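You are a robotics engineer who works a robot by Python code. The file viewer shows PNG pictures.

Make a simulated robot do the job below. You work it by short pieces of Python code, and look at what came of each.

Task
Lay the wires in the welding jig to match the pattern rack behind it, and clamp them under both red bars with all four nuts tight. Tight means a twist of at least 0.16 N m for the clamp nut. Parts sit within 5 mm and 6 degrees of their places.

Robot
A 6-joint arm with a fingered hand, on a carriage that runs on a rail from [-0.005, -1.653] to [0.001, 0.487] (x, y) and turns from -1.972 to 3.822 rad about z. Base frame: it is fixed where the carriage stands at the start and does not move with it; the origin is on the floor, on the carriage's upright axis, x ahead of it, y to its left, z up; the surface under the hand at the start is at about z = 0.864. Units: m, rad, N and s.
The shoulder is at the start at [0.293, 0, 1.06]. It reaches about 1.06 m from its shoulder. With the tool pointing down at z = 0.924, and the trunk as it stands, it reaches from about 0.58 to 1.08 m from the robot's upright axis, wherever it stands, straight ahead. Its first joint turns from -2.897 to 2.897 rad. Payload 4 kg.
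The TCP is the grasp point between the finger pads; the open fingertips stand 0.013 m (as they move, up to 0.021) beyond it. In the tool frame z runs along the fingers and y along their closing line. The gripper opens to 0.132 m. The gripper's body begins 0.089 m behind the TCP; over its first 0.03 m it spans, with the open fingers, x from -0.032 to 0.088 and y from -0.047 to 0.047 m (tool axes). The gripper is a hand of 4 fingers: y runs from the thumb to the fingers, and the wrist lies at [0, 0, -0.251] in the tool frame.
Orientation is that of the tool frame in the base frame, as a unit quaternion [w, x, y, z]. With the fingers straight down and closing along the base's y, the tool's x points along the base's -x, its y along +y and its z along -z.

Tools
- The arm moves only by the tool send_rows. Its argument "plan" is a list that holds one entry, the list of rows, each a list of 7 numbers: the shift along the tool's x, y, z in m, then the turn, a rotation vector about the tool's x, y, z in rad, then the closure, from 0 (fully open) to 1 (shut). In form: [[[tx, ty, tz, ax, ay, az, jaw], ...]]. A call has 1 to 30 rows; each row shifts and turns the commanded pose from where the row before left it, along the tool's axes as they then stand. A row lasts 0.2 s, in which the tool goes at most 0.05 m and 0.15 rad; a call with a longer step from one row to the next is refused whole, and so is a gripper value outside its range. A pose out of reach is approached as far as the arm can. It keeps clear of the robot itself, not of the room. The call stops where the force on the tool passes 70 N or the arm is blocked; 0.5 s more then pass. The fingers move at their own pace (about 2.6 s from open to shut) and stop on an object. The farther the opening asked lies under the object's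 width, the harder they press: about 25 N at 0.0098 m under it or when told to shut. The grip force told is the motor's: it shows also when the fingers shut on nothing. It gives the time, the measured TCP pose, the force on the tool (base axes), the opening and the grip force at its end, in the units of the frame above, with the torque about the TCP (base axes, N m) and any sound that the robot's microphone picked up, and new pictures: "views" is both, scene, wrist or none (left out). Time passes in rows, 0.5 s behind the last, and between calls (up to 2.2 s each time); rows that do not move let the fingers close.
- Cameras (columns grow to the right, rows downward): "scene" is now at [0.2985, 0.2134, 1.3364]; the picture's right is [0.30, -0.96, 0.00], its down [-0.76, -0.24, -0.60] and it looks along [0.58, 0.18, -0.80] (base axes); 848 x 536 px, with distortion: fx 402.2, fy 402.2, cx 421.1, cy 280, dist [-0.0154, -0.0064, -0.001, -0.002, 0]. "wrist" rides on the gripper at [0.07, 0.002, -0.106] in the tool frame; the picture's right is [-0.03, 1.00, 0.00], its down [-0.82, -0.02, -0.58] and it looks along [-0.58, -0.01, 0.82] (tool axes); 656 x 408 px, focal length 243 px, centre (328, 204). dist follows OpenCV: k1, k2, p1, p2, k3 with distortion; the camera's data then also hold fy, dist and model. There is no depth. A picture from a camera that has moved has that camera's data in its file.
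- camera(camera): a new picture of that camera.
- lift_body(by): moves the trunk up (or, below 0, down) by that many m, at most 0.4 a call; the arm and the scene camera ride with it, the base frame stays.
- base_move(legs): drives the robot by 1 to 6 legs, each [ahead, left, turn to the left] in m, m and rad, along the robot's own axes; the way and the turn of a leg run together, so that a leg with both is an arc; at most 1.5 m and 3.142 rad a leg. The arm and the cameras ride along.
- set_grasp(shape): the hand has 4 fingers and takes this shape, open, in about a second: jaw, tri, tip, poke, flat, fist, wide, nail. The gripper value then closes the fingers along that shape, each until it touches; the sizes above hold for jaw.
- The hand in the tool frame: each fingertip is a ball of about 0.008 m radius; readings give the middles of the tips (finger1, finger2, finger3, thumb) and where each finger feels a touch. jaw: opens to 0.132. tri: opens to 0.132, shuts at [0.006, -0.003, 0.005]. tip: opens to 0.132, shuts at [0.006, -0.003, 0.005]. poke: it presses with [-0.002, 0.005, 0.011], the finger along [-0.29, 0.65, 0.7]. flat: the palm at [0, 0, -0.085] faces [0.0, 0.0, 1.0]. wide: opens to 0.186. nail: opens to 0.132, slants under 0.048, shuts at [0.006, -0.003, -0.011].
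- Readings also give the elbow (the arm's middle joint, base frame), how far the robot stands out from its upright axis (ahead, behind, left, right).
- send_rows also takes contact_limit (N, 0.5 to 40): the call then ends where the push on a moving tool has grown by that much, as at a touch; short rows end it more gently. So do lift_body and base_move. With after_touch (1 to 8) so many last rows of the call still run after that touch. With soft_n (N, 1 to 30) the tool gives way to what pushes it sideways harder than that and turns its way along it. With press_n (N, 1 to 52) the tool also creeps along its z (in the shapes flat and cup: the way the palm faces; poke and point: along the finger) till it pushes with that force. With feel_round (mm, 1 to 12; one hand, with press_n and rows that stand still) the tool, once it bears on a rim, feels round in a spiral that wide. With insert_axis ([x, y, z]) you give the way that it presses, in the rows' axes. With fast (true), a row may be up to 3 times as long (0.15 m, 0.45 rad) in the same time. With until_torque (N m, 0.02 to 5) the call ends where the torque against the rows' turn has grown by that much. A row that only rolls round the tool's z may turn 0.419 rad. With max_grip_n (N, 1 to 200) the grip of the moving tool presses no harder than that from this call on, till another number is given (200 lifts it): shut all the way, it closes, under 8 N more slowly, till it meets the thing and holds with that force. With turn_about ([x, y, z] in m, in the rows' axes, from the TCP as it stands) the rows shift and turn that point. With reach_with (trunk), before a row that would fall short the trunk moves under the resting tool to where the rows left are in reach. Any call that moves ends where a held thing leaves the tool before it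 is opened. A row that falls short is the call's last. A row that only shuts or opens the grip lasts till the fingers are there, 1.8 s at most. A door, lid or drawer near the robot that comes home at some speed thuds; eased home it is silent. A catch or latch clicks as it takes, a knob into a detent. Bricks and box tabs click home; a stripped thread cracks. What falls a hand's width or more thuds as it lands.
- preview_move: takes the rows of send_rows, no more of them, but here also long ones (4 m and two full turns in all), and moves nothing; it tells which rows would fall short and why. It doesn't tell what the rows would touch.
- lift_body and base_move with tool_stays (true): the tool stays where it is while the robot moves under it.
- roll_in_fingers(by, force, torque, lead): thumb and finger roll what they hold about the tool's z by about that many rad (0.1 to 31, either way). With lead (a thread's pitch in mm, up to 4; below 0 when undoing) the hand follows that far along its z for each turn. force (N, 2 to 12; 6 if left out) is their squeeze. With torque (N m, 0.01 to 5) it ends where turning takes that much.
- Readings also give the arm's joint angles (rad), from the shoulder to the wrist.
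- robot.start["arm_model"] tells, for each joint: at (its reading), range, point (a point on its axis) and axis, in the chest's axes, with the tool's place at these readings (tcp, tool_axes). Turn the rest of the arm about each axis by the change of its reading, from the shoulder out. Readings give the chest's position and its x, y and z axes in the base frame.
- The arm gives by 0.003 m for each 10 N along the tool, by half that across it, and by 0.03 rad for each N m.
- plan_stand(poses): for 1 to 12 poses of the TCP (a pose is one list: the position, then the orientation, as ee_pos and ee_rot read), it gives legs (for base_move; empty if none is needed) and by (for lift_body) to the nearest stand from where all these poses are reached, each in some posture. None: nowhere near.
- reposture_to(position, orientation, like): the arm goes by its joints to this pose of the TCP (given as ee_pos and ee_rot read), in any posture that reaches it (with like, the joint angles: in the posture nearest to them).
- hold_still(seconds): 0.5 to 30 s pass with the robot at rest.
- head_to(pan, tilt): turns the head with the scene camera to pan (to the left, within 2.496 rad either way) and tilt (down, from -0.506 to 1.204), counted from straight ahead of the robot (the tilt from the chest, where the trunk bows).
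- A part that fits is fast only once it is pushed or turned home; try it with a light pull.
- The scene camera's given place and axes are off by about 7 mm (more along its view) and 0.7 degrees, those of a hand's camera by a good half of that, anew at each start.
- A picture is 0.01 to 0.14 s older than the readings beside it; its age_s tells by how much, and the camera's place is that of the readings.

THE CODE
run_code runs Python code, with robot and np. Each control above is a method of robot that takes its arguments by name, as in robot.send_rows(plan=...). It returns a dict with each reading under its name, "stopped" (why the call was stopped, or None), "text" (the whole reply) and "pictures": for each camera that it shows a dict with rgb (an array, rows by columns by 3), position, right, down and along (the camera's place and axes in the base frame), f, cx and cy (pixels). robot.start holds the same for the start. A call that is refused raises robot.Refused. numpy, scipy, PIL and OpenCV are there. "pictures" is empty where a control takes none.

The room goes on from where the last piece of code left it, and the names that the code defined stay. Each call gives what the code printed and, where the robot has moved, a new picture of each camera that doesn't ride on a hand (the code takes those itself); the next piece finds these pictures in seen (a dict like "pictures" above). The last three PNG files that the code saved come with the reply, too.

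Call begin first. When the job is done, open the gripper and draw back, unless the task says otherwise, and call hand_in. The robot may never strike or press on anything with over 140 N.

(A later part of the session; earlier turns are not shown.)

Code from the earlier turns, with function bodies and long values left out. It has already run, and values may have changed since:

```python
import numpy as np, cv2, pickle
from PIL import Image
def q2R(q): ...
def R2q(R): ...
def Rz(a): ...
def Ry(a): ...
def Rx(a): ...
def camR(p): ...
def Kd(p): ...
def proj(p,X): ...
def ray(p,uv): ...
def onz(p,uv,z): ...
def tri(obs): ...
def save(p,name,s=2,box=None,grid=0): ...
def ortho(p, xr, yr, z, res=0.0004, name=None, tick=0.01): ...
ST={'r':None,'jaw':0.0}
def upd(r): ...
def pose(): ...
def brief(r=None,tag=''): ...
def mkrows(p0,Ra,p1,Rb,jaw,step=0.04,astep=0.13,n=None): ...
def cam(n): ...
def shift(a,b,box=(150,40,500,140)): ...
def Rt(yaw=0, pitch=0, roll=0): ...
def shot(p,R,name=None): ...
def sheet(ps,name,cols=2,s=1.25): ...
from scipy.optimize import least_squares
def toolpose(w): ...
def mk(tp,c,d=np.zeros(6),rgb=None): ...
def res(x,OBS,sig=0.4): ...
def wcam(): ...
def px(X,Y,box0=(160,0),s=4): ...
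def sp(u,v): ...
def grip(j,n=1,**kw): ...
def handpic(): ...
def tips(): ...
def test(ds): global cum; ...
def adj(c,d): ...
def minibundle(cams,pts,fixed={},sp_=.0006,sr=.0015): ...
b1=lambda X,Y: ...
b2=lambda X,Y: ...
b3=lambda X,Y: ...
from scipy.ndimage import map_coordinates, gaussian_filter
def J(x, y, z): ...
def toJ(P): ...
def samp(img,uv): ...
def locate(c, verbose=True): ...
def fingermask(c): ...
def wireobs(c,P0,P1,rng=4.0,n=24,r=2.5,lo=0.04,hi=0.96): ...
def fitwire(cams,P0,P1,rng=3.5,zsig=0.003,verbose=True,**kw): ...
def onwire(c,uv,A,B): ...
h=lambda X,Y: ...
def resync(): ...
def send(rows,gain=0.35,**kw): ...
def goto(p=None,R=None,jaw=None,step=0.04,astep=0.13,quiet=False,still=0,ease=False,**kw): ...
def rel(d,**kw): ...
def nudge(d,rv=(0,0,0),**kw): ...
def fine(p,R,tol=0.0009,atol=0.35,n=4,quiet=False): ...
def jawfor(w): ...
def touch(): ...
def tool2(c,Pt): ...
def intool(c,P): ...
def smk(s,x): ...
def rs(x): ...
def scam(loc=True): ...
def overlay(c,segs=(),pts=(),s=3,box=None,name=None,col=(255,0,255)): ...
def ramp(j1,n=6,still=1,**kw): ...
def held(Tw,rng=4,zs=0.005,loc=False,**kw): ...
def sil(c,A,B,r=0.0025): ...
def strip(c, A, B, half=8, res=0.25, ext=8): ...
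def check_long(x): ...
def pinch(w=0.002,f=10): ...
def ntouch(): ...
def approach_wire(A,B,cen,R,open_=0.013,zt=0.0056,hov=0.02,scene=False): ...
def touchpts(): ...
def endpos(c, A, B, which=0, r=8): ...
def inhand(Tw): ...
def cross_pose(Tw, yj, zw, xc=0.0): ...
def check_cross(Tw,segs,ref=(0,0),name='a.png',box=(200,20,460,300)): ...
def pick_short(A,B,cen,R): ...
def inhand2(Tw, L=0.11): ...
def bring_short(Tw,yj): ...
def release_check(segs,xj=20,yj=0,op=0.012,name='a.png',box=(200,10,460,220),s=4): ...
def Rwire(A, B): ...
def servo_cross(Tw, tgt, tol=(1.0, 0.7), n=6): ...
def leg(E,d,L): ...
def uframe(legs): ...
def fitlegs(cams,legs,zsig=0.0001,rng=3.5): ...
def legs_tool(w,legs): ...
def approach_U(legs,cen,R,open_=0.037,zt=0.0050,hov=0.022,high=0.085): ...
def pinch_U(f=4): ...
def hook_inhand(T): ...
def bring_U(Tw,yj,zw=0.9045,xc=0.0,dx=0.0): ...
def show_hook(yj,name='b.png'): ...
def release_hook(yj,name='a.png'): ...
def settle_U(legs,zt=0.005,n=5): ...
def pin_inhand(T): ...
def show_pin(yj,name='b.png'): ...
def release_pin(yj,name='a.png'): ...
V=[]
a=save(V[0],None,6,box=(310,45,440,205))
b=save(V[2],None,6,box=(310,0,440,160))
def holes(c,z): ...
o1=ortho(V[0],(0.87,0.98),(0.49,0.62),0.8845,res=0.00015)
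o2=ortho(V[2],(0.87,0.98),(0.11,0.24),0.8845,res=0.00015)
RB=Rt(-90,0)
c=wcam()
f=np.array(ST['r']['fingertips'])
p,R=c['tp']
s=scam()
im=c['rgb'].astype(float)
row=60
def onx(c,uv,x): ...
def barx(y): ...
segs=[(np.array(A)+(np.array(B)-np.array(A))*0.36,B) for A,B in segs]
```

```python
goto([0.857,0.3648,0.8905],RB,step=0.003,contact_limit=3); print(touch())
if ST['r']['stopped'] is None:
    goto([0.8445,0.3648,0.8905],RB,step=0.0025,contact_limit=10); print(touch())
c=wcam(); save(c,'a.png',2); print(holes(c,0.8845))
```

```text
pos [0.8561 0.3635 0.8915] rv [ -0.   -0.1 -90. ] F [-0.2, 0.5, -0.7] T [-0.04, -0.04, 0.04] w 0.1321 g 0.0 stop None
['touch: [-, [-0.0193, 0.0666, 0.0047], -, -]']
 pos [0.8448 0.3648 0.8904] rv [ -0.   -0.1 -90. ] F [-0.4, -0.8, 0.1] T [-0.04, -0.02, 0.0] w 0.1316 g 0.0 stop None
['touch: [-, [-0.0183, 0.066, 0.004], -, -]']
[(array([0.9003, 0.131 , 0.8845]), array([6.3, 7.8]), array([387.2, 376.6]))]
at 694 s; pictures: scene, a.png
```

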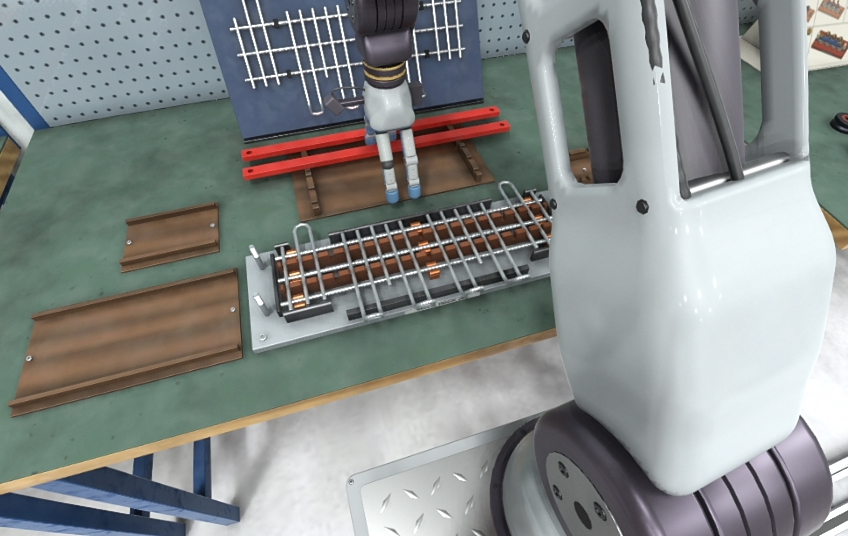

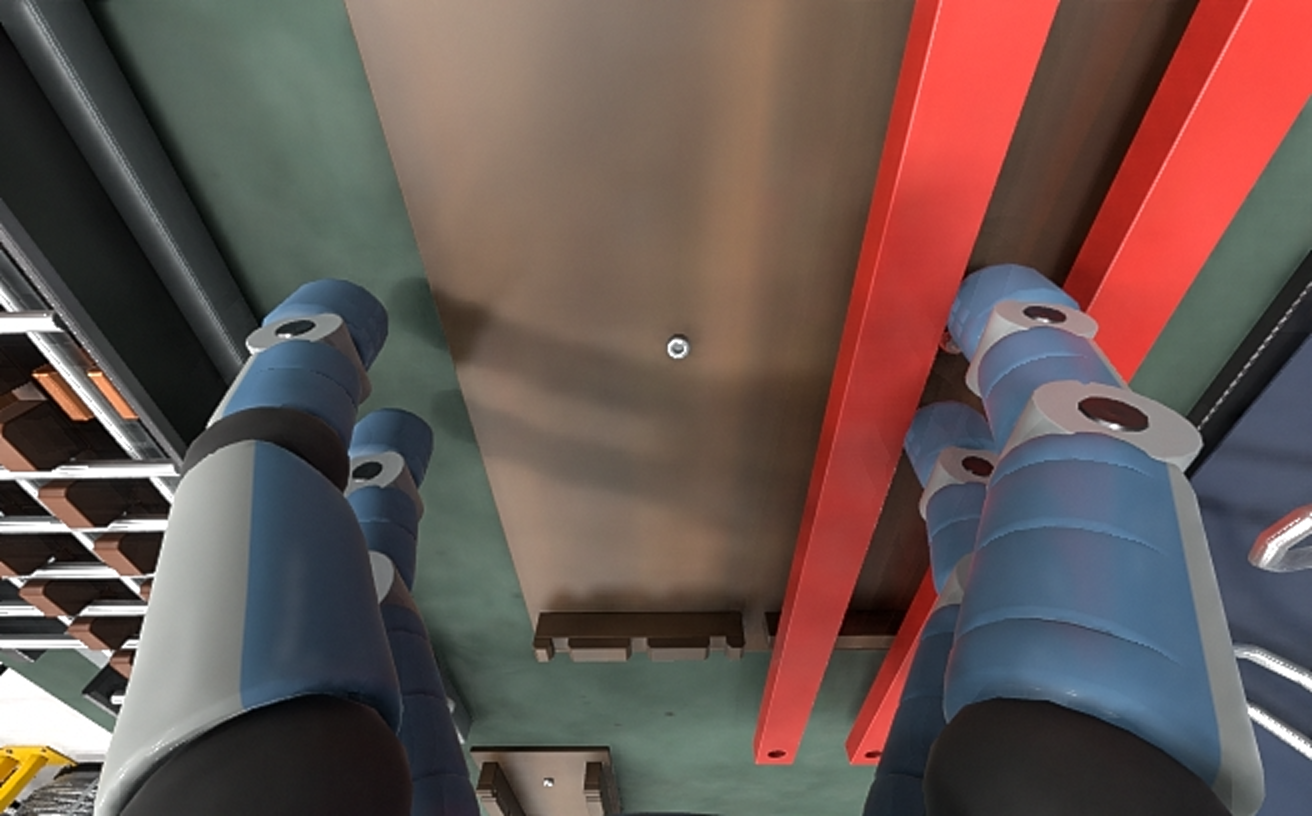

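```python
goto([0.847,0.3648,0.895],RB,quiet=True)
goto([0.847,0.3648,0.93],RB,quiet=True)
V=[]
goto([0.90,0.56,0.94],RB,still=1,jaw=jawfor(0.06)); c=wcam(); V.append(c); print(holes(c,0.8847))
goto([0.90,0.10,0.94],RB,still=1); c=wcam(); V.append(c); print(holes(c,0.8847))
goto([0.90,0.365,0.93],RB,still=1,jaw=jawfor(0.028)); c=wcam(); V.append(c); print(holes(c,0.8847)); print(tips())
sheet(V,'a.png',cols=2,s=1.25)
```

```text
pos [0.9006 0.5619 0.9404] rv [ -0.1  -0.1 -90. ] F [-0.1, 0.1, 0.5] T [-0.02, -0.01, 0.02] w 0.0589 g 0.0 stop None
[(array([0.9022, 0.5965, 0.8847]), array([10.1, 10. ]), array([332.4,  95.9])), (array([0.9528, 0.5956, 0.8847]), array([9.2, 9.4]), array([417.9,  95.2]))]
 pos [0.9018 0.0974 0.9394] rv [ -0.   -0.1 -90. ] F [-1.0, 0.0, 0.5] T [-0.03, 0.01, 0.0] w 0.0604 g 0.0 stop None
[(array([0.952 , 0.1317, 0.8847]), array([10.1,  9.8]), array([415. ,  93.5])), (array([0.9013, 0.1325, 0.8847]), array([10.1,  9.9]), array([328.7,  94.2]))]
 pos [0.8978 0.3636 0.9278] rv [ -0.3  -0.3 -89.9] F [0.1, -0.2, -0.6] T [-0.02, 0.01, -0.02] w 0.0272 g 0.1 stop None
[(array([0.9513, 0.1335, 0.8847]), array([7.3, 9.6]), array([379. , 337.4])), (array([0.9005, 0.1352, 0.8847]), array([10.7, 11.9]), array([336. , 336.8]))]
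gapA 27.1 gapB 27.5 midA -0.8 midB -0.4 z [5.4 5.  4.3 6.4]
at 702 s; pictures: scene, a.png
```

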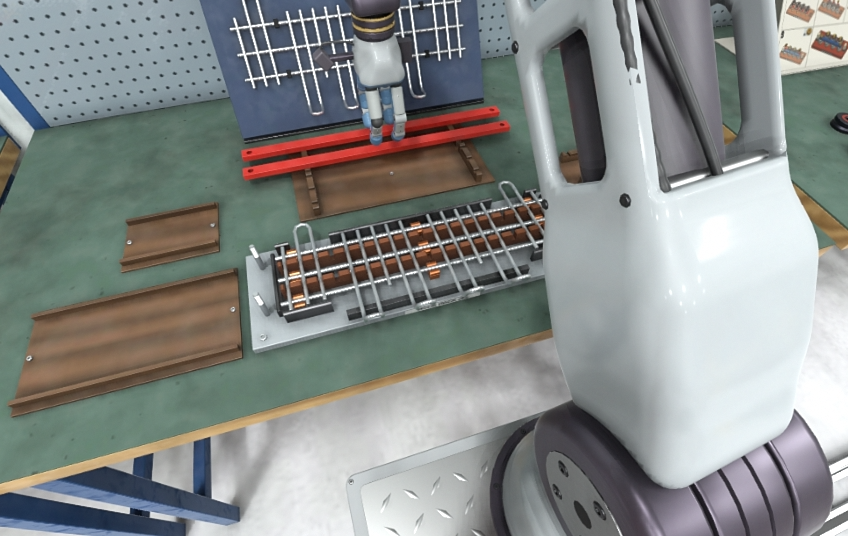

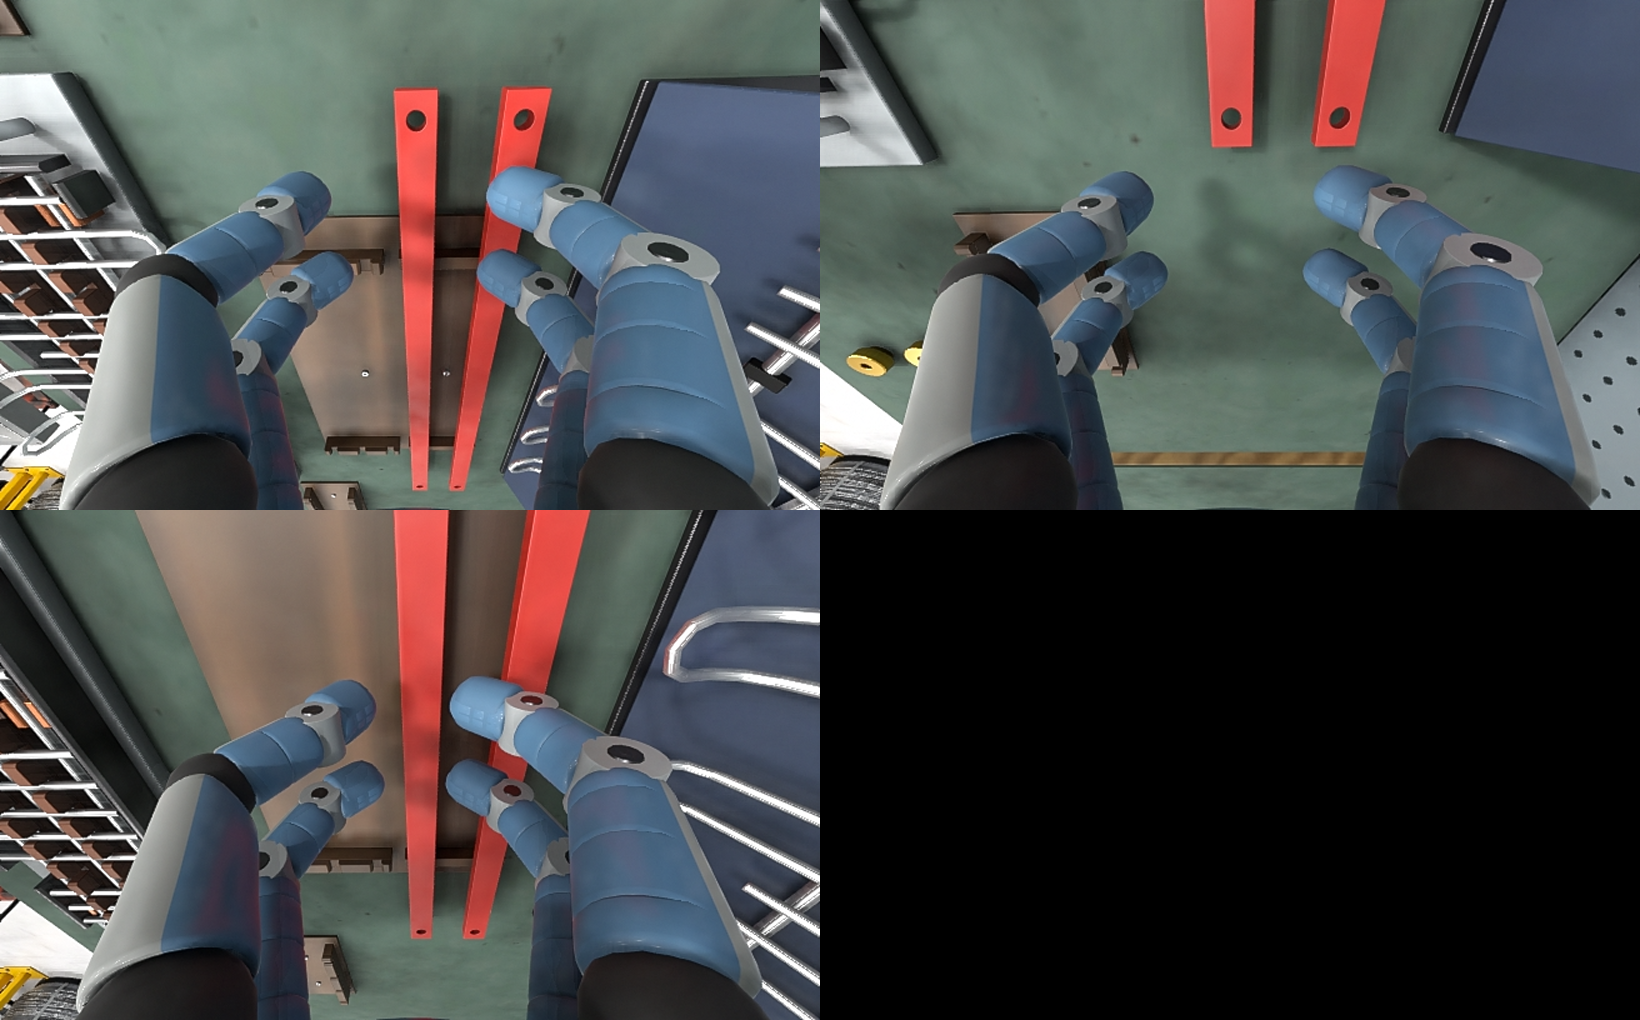

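```python
goto([0.9015,0.3645,0.905],RB,quiet=True,ease=True)
fine(np.array([0.9018,0.3645,0.902]),RB)
goto([0.9018,0.3645,0.8855],RB,step=0.003,contact_limit=3); print(touch())
fine(np.array([0.9018,0.3645,0.8855]),RB); print(touch(),tips())
ps=[pose()[0] for i in range(1)]
c=wcam(); save(c,'a.png',2)
```

```text
fine2 pos [0.9019 0.3641 0.9021] rv [  0.3   0.1 -90.2] F [0.1, -0.3, 0.3] T [-0.05, -0.02, 0.03] w 0.0272 g 0.0 stop None
 pos [0.902  0.3644 0.8867] rv [  0.4  -0.  -90. ] F [-0.4, 0.5, 0.5] T [-0.02, -0.01, 0.01] w 0.0272 g 0.1 stop None
[]
fine2 pos [0.9023 0.365  0.8862] rv [ -0.3  -0.1 -90. ] F [-0.4, -0.2, -0.1] T [0.04, 0.01, -0.02] w 0.0272 g 0.0 stop None
[] gapA 27.1 gapB 27.5 midA -0.8 midB -0.4 z [5.4 5.  4.3 6.4]
at 707 s; pictures: scene, a.png
```

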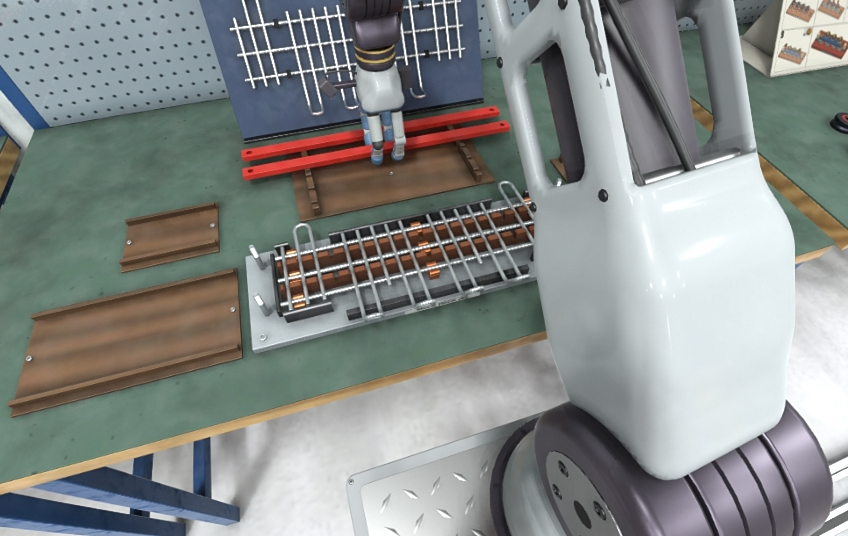

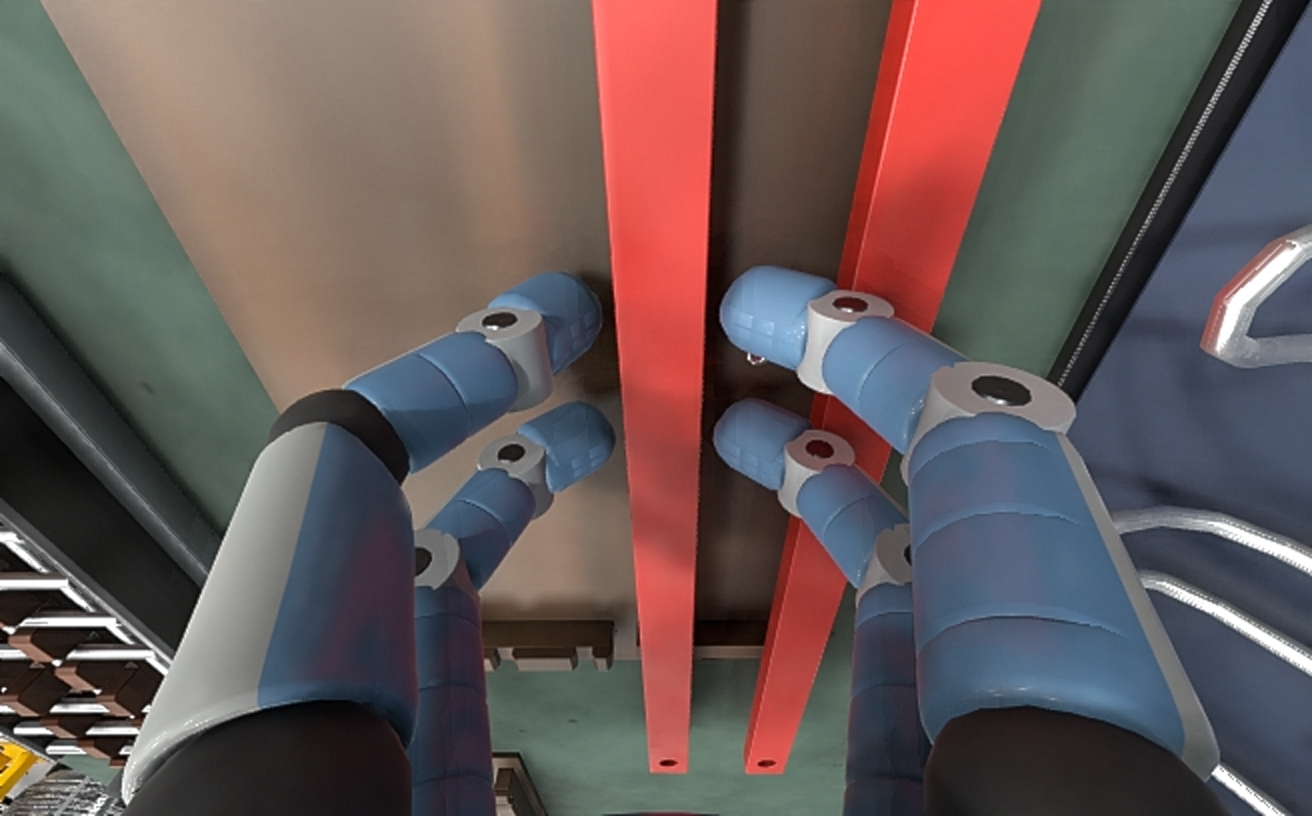

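```python
c0=c
grip(1.0,2,max_grip_n=6); brief(); print(touch(),tips())
grip(1.0,3,max_grip_n=14); brief(); print(touch(),tips())
c=wcam(); save(c,'a.png',2); cG=c
print(c0['tp'][0],c['tp'][0])
```

```text
pos [0.9023 0.365  0.886 ] rv [ -0.1  -0.  -90.1] F [0.0, -0.2, -0.3] T [-0.02, 0.03, -0.04] w 0.0182 g 6.2 stop None
['touch: [[0.0182, 0.0093, 0.0059], [-0.0176, 0.0099, 0.0039], [-0.0175, -0.0101, 0.0054], [0.0173, -0.01, 0.0046]]'] gapA 15.0 gapB 14.0 midA -1.2 midB -0.3 z [5.7 4.7 4.8 4.8]
 pos [0.9022 0.365  0.8858] rv [ -0.1  -0.  -90.1] F [0.3, 0.0, -1.3] T [0.02, 0.01, -0.05] w 0.0174 g 14.2 stop None
['touch: [[0.0179, 0.0102, 0.0052], [-0.0178, 0.011, 0.0042], [-0.018, -0.0098, 0.0049], [0.0175, -0.0093, 0.0043]]'] gapA 13.8 gapB 14.0 midA -0.6 midB -0.3 z [5.7 4.7 4.8 5.7]
[0.9021 0.3648 0.8859] [0.902  0.3648 0.8855]
at 709 s; pictures: scene, a.png
```

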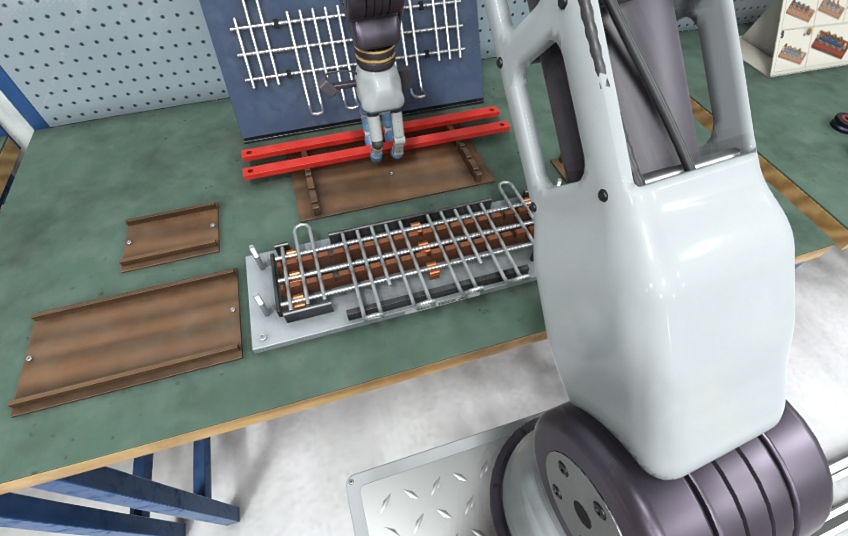

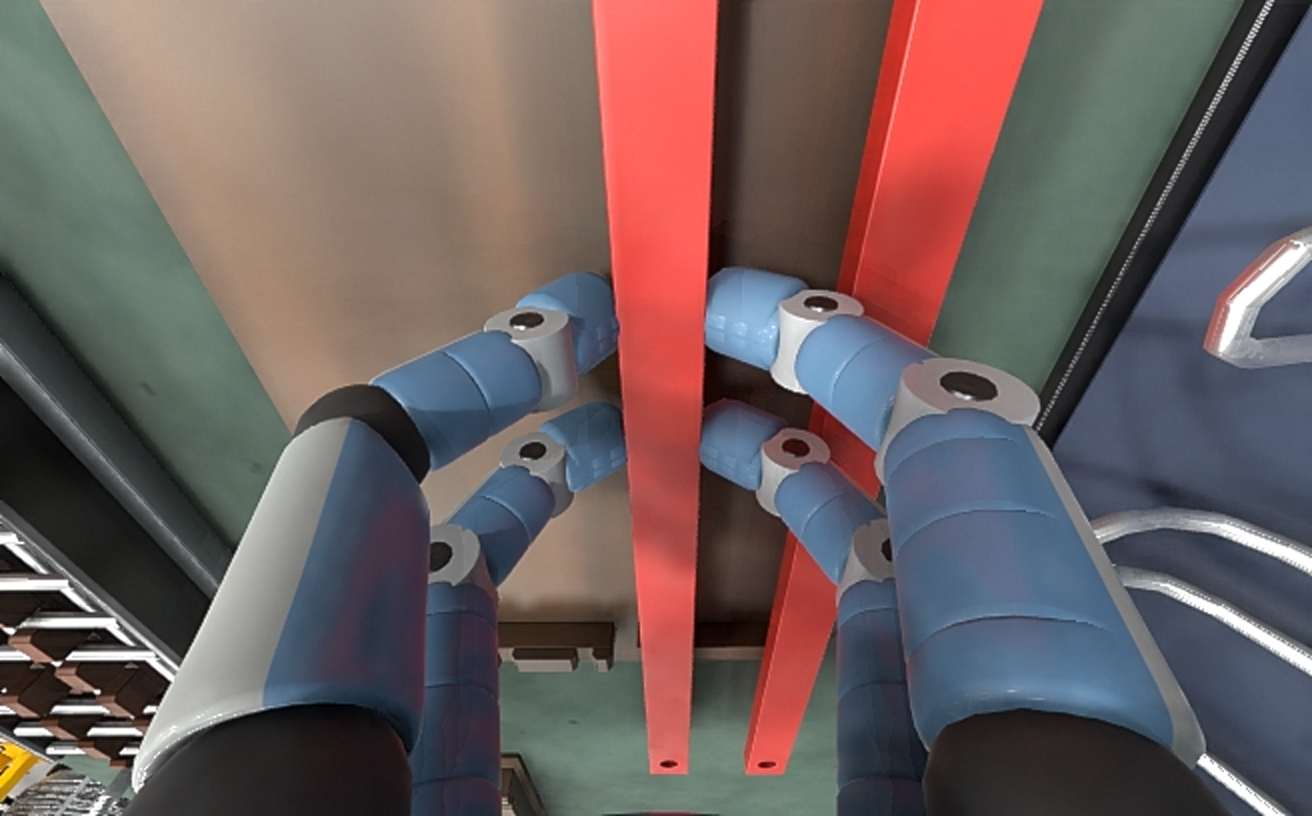

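```python
def redness(c):
    im=c['rgb'].astype(np.float32); return im[...,0]-0.5*(im[...,1]+im[...,2])
def baredges(c,B0,rows=None):
    # B0: (A,B) hole centres of the top face in base frame (near end, far end); returns edge pixels
    f=redness(c); A,B=B0; u=(B-A)/np.linalg.norm(B-A); n=np.cross([0,0,1.],u); n/=np.linalg.norm(n)
    out=[]
    for s in np.r_[np.arange(0.165,0.195,0.002),np.arange(0.275,0.455,0.004)]:
        P=A+u*s; q=proj(c,P)[0]
        if q[1]<2 or q[1]>404: continue
        r=int(round(q[1])); w=np.linalg.norm(proj(c,P+n*0.01)[0]-q); row=f[r]
        e=[]
        for sg in (-1,1):
            xs=q[0]+sg*np.arange(w*0.3,w*1.6+3,0.1); v=np.interp(xs,np.arange(len(row)),row)
            ins=np.median(v[:max(3,int(w*2))])
            if ins<60: break
            k=np.argmax(v<ins*0.45)
            if k==0: break
            outv=v[min(k+25,len(v)-1)]; th=(ins+outv)/2; k=np.argmax(v<th)
            e.append(xs[k])
        if len(e)==2: out.append((r,e[0],e[1]))
    return np.array(out)
def farhole(c,P):
    f=redness(c); q=proj(c,P)[0]; u0,v0=int(round(q[0])),int(round(q[1]))
    im=c['rgb'].astype(np.float32)[...,0]
    sub=gaussian_filter(im[v0-6:v0+7,u0-6:u0+7],1.0)
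    # darkest blob with red on both sides
    best=None
    for dv in range(-5,6):
        for du in range(-5,6):
            v,u=v0+dv,u0+du
            sc=min(f[v,u-7],f[v,u+7],f[v-4,u])-im[v,u-2:u+3].mean()
            if best is None or sc>best[0]: best=(sc,u,v)
    _,u,v=best
    w=np.clip(np.median(im[v-5:v-3,u-4:u+5])*0.9-im[v-3:v+3,u-6:u+7],0,None); vv,uu=np.mgrid[v-3:v+3,u-6:u+7]
    return np.array([(w*uu).sum()/w.sum(),(w*vv).sum()/w.sum()])
BAR=dict(x0=-0.0003,par=np.array([0.0,0.0,0.0008,0.0]),wb=0.0,hb=np.zeros(2))
def barpts(c,par):
    p,R=c['tp']; y0,ys,z0,zs=par
    f=lambda s:p+R@np.array([BAR['x0']+s,y0+ys*s/0.232,z0+zs*s/0.232])
    return f(0.232),f(-0.232)
def barfit(c,verbose=True,fitb=False):
    par=BAR['par'].copy()
    for it in range(2):
        A,B=barpts(c,par); E=baredges(c,(A,B)); hq=farhole(c,B)
        def rs(x):
            A,B=barpts(c,x[:4]); wb=BAR['wb']
            u=(B-A)/np.linalg.norm(B-A); n=c['tp'][1][:,1]; out=[]
            for sg,col in ((-1,1),(1,2)):
                q=proj(c,np.array([A+u*0.16+sg*n*0.01,B+sg*n*0.01]))
                q=proj(c,(A+sg*n*0.01)+u*np.linspace(0.14,0.48,40)[:,None])
                out.append((np.interp(E[:,0],q[:,1],q[:,0])+sg*wb-E[:,col])/0.3)
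            out.append((proj(c,B)[0]+BAR['hb']-hq)/0.06)
            return np.concatenate(out)
        s=least_squares(rs,par,loss='soft_l1',x_scale=1e-3); par=s.x
    BAR['par']=par; A,B=barpts(c,par)
    if verbose: print('bar in tool y0,ys,z0,zs',np.round(par*1e3,2),'n',len(E),'rms',np.round(np.median(np.abs(s.fun))*.3,2),'hole px',hq.round(2))
    return A,B,E,hq
A,B,E,hq=barfit(cG); print(A,B)
print(proj(cG,np.array([0.9013,0.1325,0.8847])))
goto([0.9018,0.3645,0.893],RB,step=0.002,quiet=True)
goto([0.9018,0.3645,0.908],RB,step=0.005,still=3); print(touch(),tips(),ST['r'].get('mean force'))
c=wcam(); save(c,'a.png',2); A,B,E,hq=barfit(c); print(A,B)
```

```text
bar in tool y0,ys,z0,zs [-0.13  0.83  0.49 -0.72] n 60 rms 0.13 hole px [333.63 381.56]
[0.903  0.5965 0.8852] [0.9008 0.1325 0.8847]
[[334.5326 381.5558]]
 pos [0.903  0.3652 0.9066] rv [  0.3   0.1 -90. ] F [-0.5, 0.1, -2.0] T [0.01, 0.03, 0.01] w 0.0174 g 14.0 stop None
['touch: [[0.018, 0.0099, 0.0045], [-0.0181, 0.0103, 0.0041], [-0.0166, -0.0102, 0.0049], [0.0185, -0.0093, 0.0051]]'] gapA 14.4 gapB 14.0 midA -0.9 midB -0.3 z [5.7 4.7 4.8 5.1] [-0.17, 0.31, -2.26]
bar in tool y0,ys,z0,zs [-0.21  0.23  0.52 -0.3 ] n 60 rms 0.09 hole px [334.01 382.01]
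[0.9025 0.5967 0.9079] [0.9022 0.1327 0.9045]
at 711 s; pictures: scene, a.png
```

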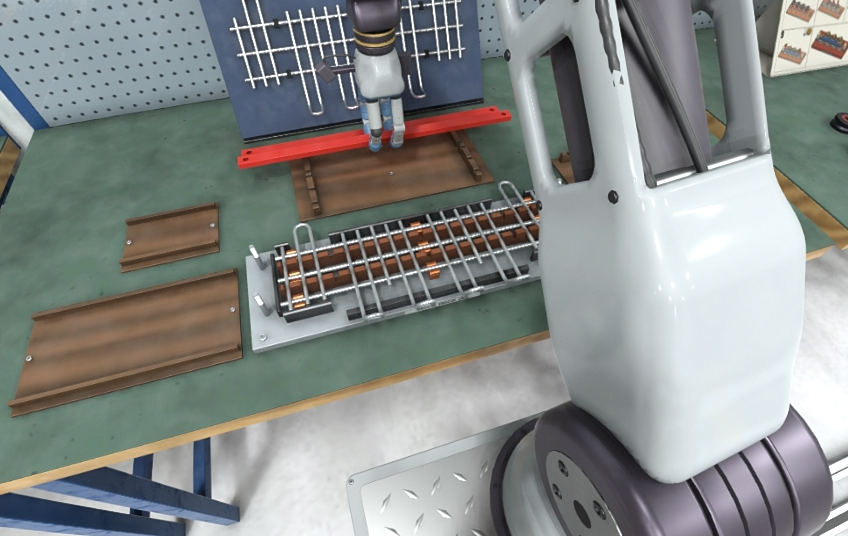

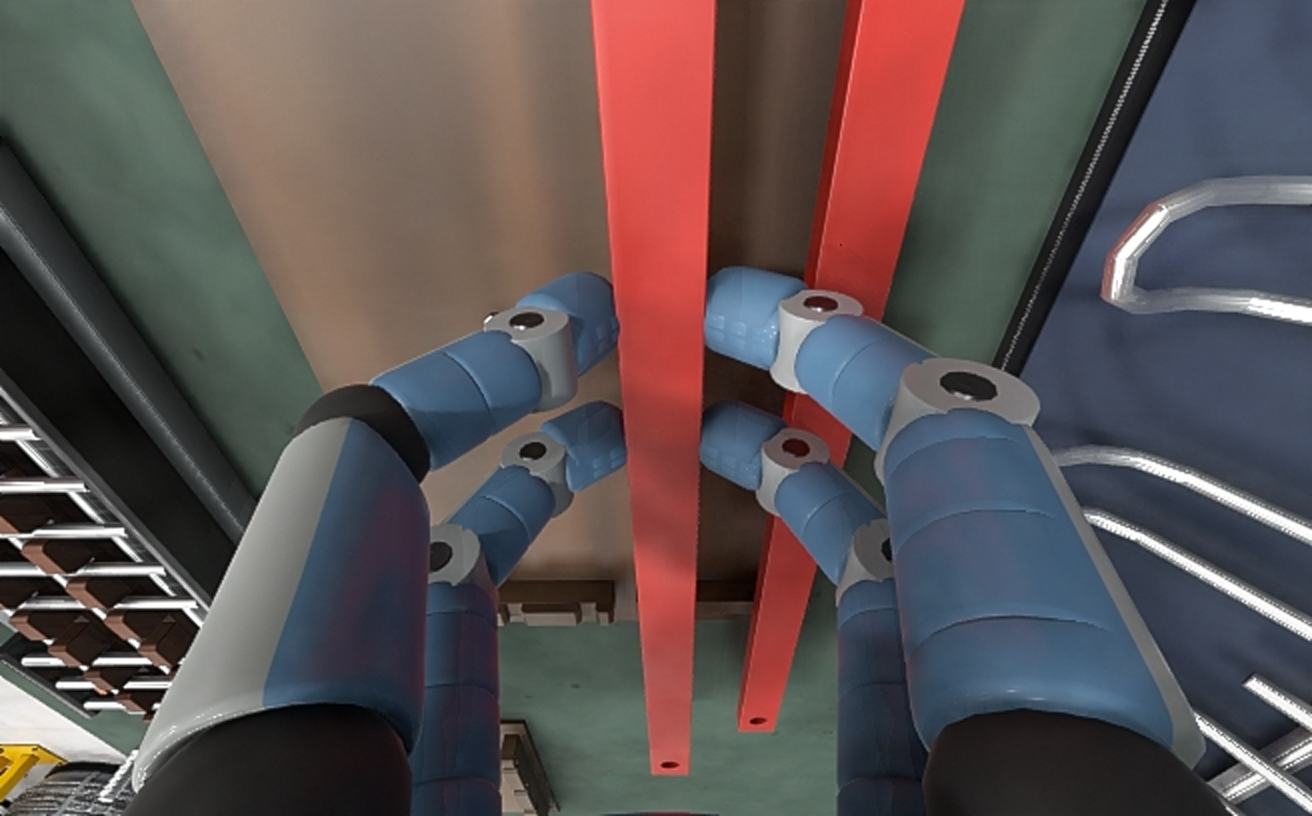

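```python
RJ=Rt(-90.15,0)
goto([0.9018,0.3645,0.965],RB,step=0.015,quiet=True)
goto(J(-40,0,0.965),RJ,step=0.02,quiet=True,ease=True)
goto(J(-40,0,0.942),RJ,step=0.008,still=2,ease=True); print(touch(),tips(),ST['r'].get('mean force'))
c=wcam(); A,B,E,hq=barfit(c); print(toJ(A),toJ(B))
cl=locate(c); A,B=barpts(cl,BAR['par']); print(toJ(A),toJ(B))
overlay(cl,pts=[J(40,-232,0.9205),J(-40,-232,0.9205),J(40,-232,0.871)],s=2,name='a.png')
s=scam(); overlay(s,pts=[J(40,232,0.9205),J(-40,232,0.9205),J(40,-232,0.9205),J(-40,-232,0.9205),A,B],s=2,name='s.png');
```

```text
pos [0.6162 0.3639 0.9416] rv [ -0.3   0.3 -90. ] F [-0.1, 0.2, -2.4] T [-0.02, 0.0, -0.01] w 0.0176 g 13.2 stop None
['touch: [[0.0177, 0.0096, 0.0052], [-0.0186, 0.0098, 0.0042], [-0.0186, -0.0102, 0.0053], [0.0178, -0.0098, 0.0037]]'] gapA 13.4 gapB 13.8 midA -0.4 midB -0.2 z [5.7 4.7 4.6 3.6] [-0.15, 0.35, -2.15]
bar in tool y0,ys,z0,zs [-0.06  1.02  1.04 -0.27] n 57 rms 0.11 hole px [333.75 381.47]
[-38.2605 230.7129 940.5471] [ -39.1203 -233.291   940.3086]
locate n 51 d [-0.8  -0.01  0.43] [-0.   -0.    0.07] rms mm 0.20
[-39.2719 230.6979 940.9637] [ -39.5425 -233.3068  940.7524]
at 719 s; pictures: scene, a.png, s.png
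```

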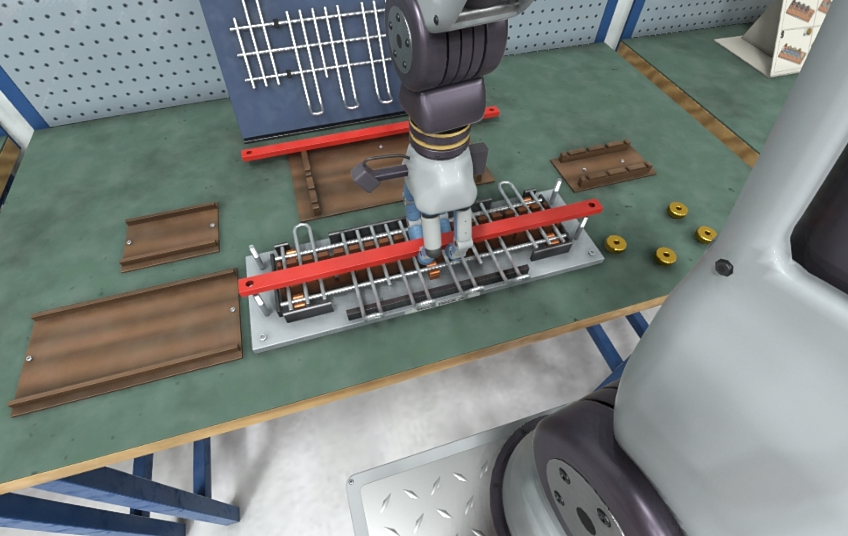

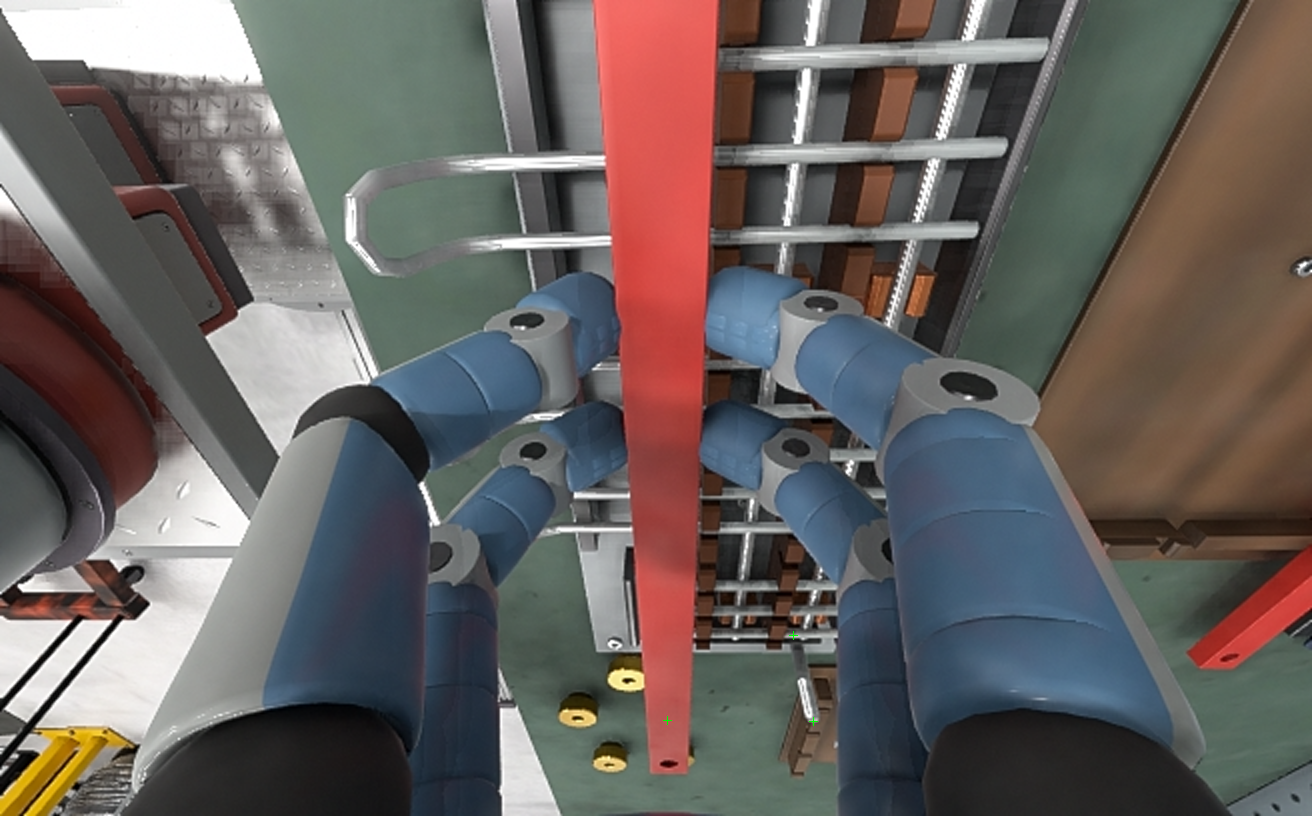

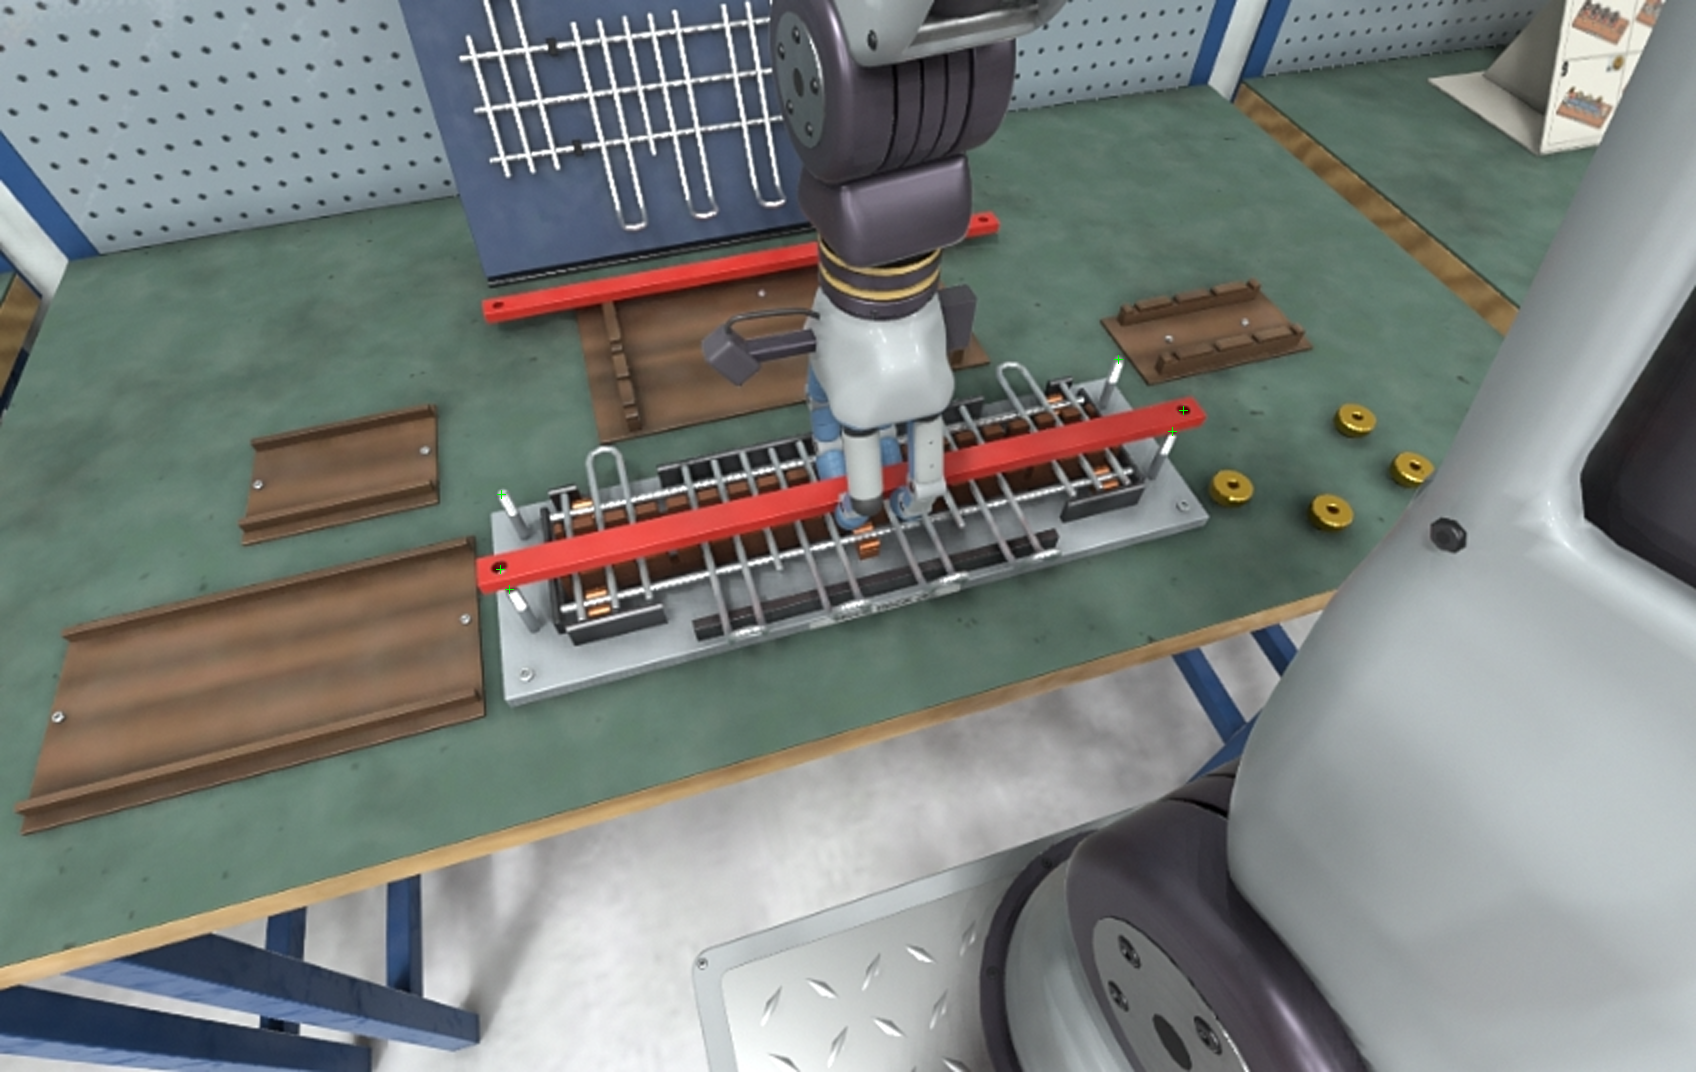

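```python
def barstate(tag='',pic=True):
    c=wcam(); barfit(c,verbose=False); cl=locate(c,verbose=False); A,B=barpts(cl,BAR['par']); A0,B0=barpts(c,BAR['par'])
    r=ST['r']
    print(tag,'L',toJ(A).round(1),'R',toJ(B).round(1),'| raw L',toJ(A0).round(1)[:2],'R',toJ(B0).round(1)[:2],'| par',np.round(BAR['par']*1e3,1),'F',r.get('mean force',r['contact_force']),'T',r['wrist_torque'],r['stopped'])
    if pic:
        s=scam(); ims=[]
        for P,sy in ((A,1),(B,-1)):
            q=proj(s,J(BX,232*sy,0.92))[0]; box=(int(q[0])-26,int(q[1])-26,int(q[0])+26,int(q[1])+26)
            ims.append(overlay(s,pts=[P,J(BX,232*sy,0.9205)],s=11,box=box))
        ims.append(save(c,None,11,box=(308,352,360,404)))
        Image.fromarray(np.hstack(ims)).save('a.png')
    return toJ(A),toJ(B),c
BX=-40
def barcorr(L,R_,dz=0,g=1.0,**kw):
    ex=BX-(L[0]+R_[0])/2; ey=-(L[1]+R_[1])/2; eyaw=(L[0]-R_[0])/464
    p,R=ST['cmd']
    goto(p+np.array([ex*g,ey*g,dz])*1e-3,Rz(eyaw*g)@R,step=0.002,quiet=True,**kw)
L,R_=toJ(A),toJ(B)
barcorr(L,R_,dz=-5); L,R_,c=barstate('1',False)
barcorr(L,R_,dz=932.8-min(L[2],R_[2]),g=0.7); L,R_,c=barstate('2')
```

```text
1 L [-39.8 231.1 935.6] R [ -40.6 -232.9  935.4] | raw L [-38.7 230.8] R [ -39.8 -233.2] | par [-0.   1.1  1.  -0.3] F [0.4, 0.2, -2.4] T [-0.05, 0.01, -0.01] None
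2 L [-39.6 232.1 933.8] R [ -40.3 -231.9  933.8] | raw L [-39.3 232.5] R [ -40.3 -231.5] | par [-0.   1.1  1.  -0.3] F [0.5, 0.5, -2.4] T [-0.04, 0.0, 0.01] None
at 721 s; pictures: scene, a.png
```

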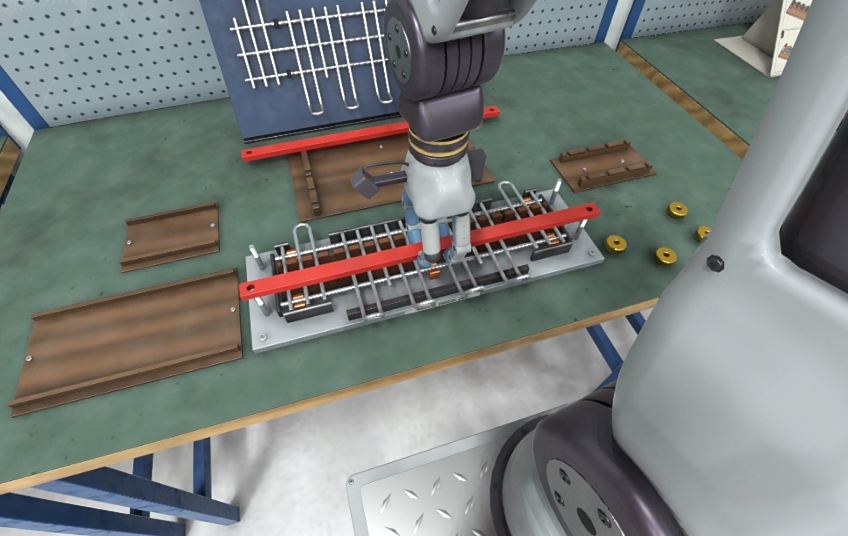

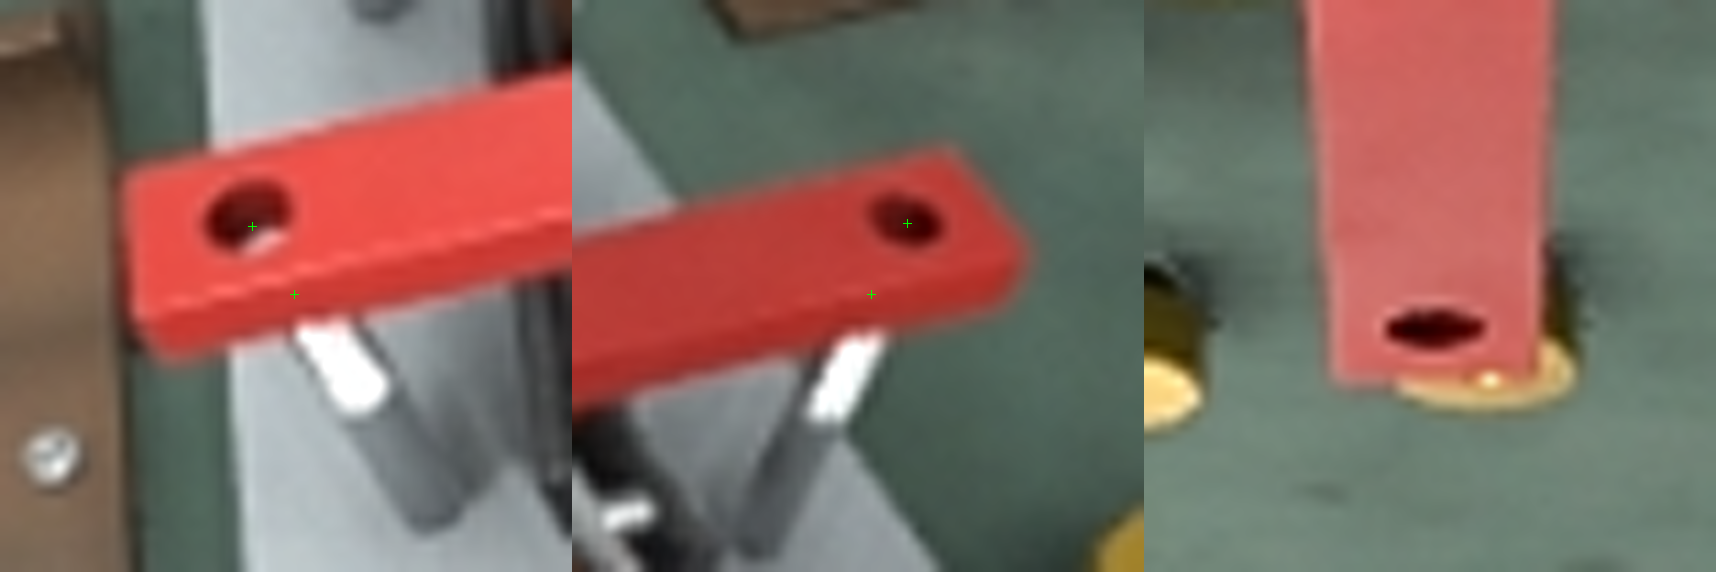

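```python
p,R=ST['cmd']
goto(p+[0,0,-0.007],R,step=0.0015,contact_limit=2.5); L,R_,c=barstate('3'); print(touch())
```

```text
pos [0.6162 0.3665 0.9267] rv [ -0.3   0.1 -90. ] F [0.5, -0.9, -2.0] T [0.03, 0.01, -0.02] w 0.0175 g 14.3 stop None
3 L [-40.6 232.4 927.6] R [ -41.1 -231.7  926.8] | raw L [-39.3 232.7] R [ -39.9 -231.3] | par [ 0.   1.   0.7 -0.6] F [0.5, -0.9, -2.0] T [0.03, 0.01, -0.02] None
['touch: [[0.0183, 0.0099, 0.0053], [-0.018, 0.0102, 0.0037], [-0.0184, -0.0098, 0.0049], [0.018, -0.0099, 0.0042]]']
at 722 s; pictures: scene, a.png
```

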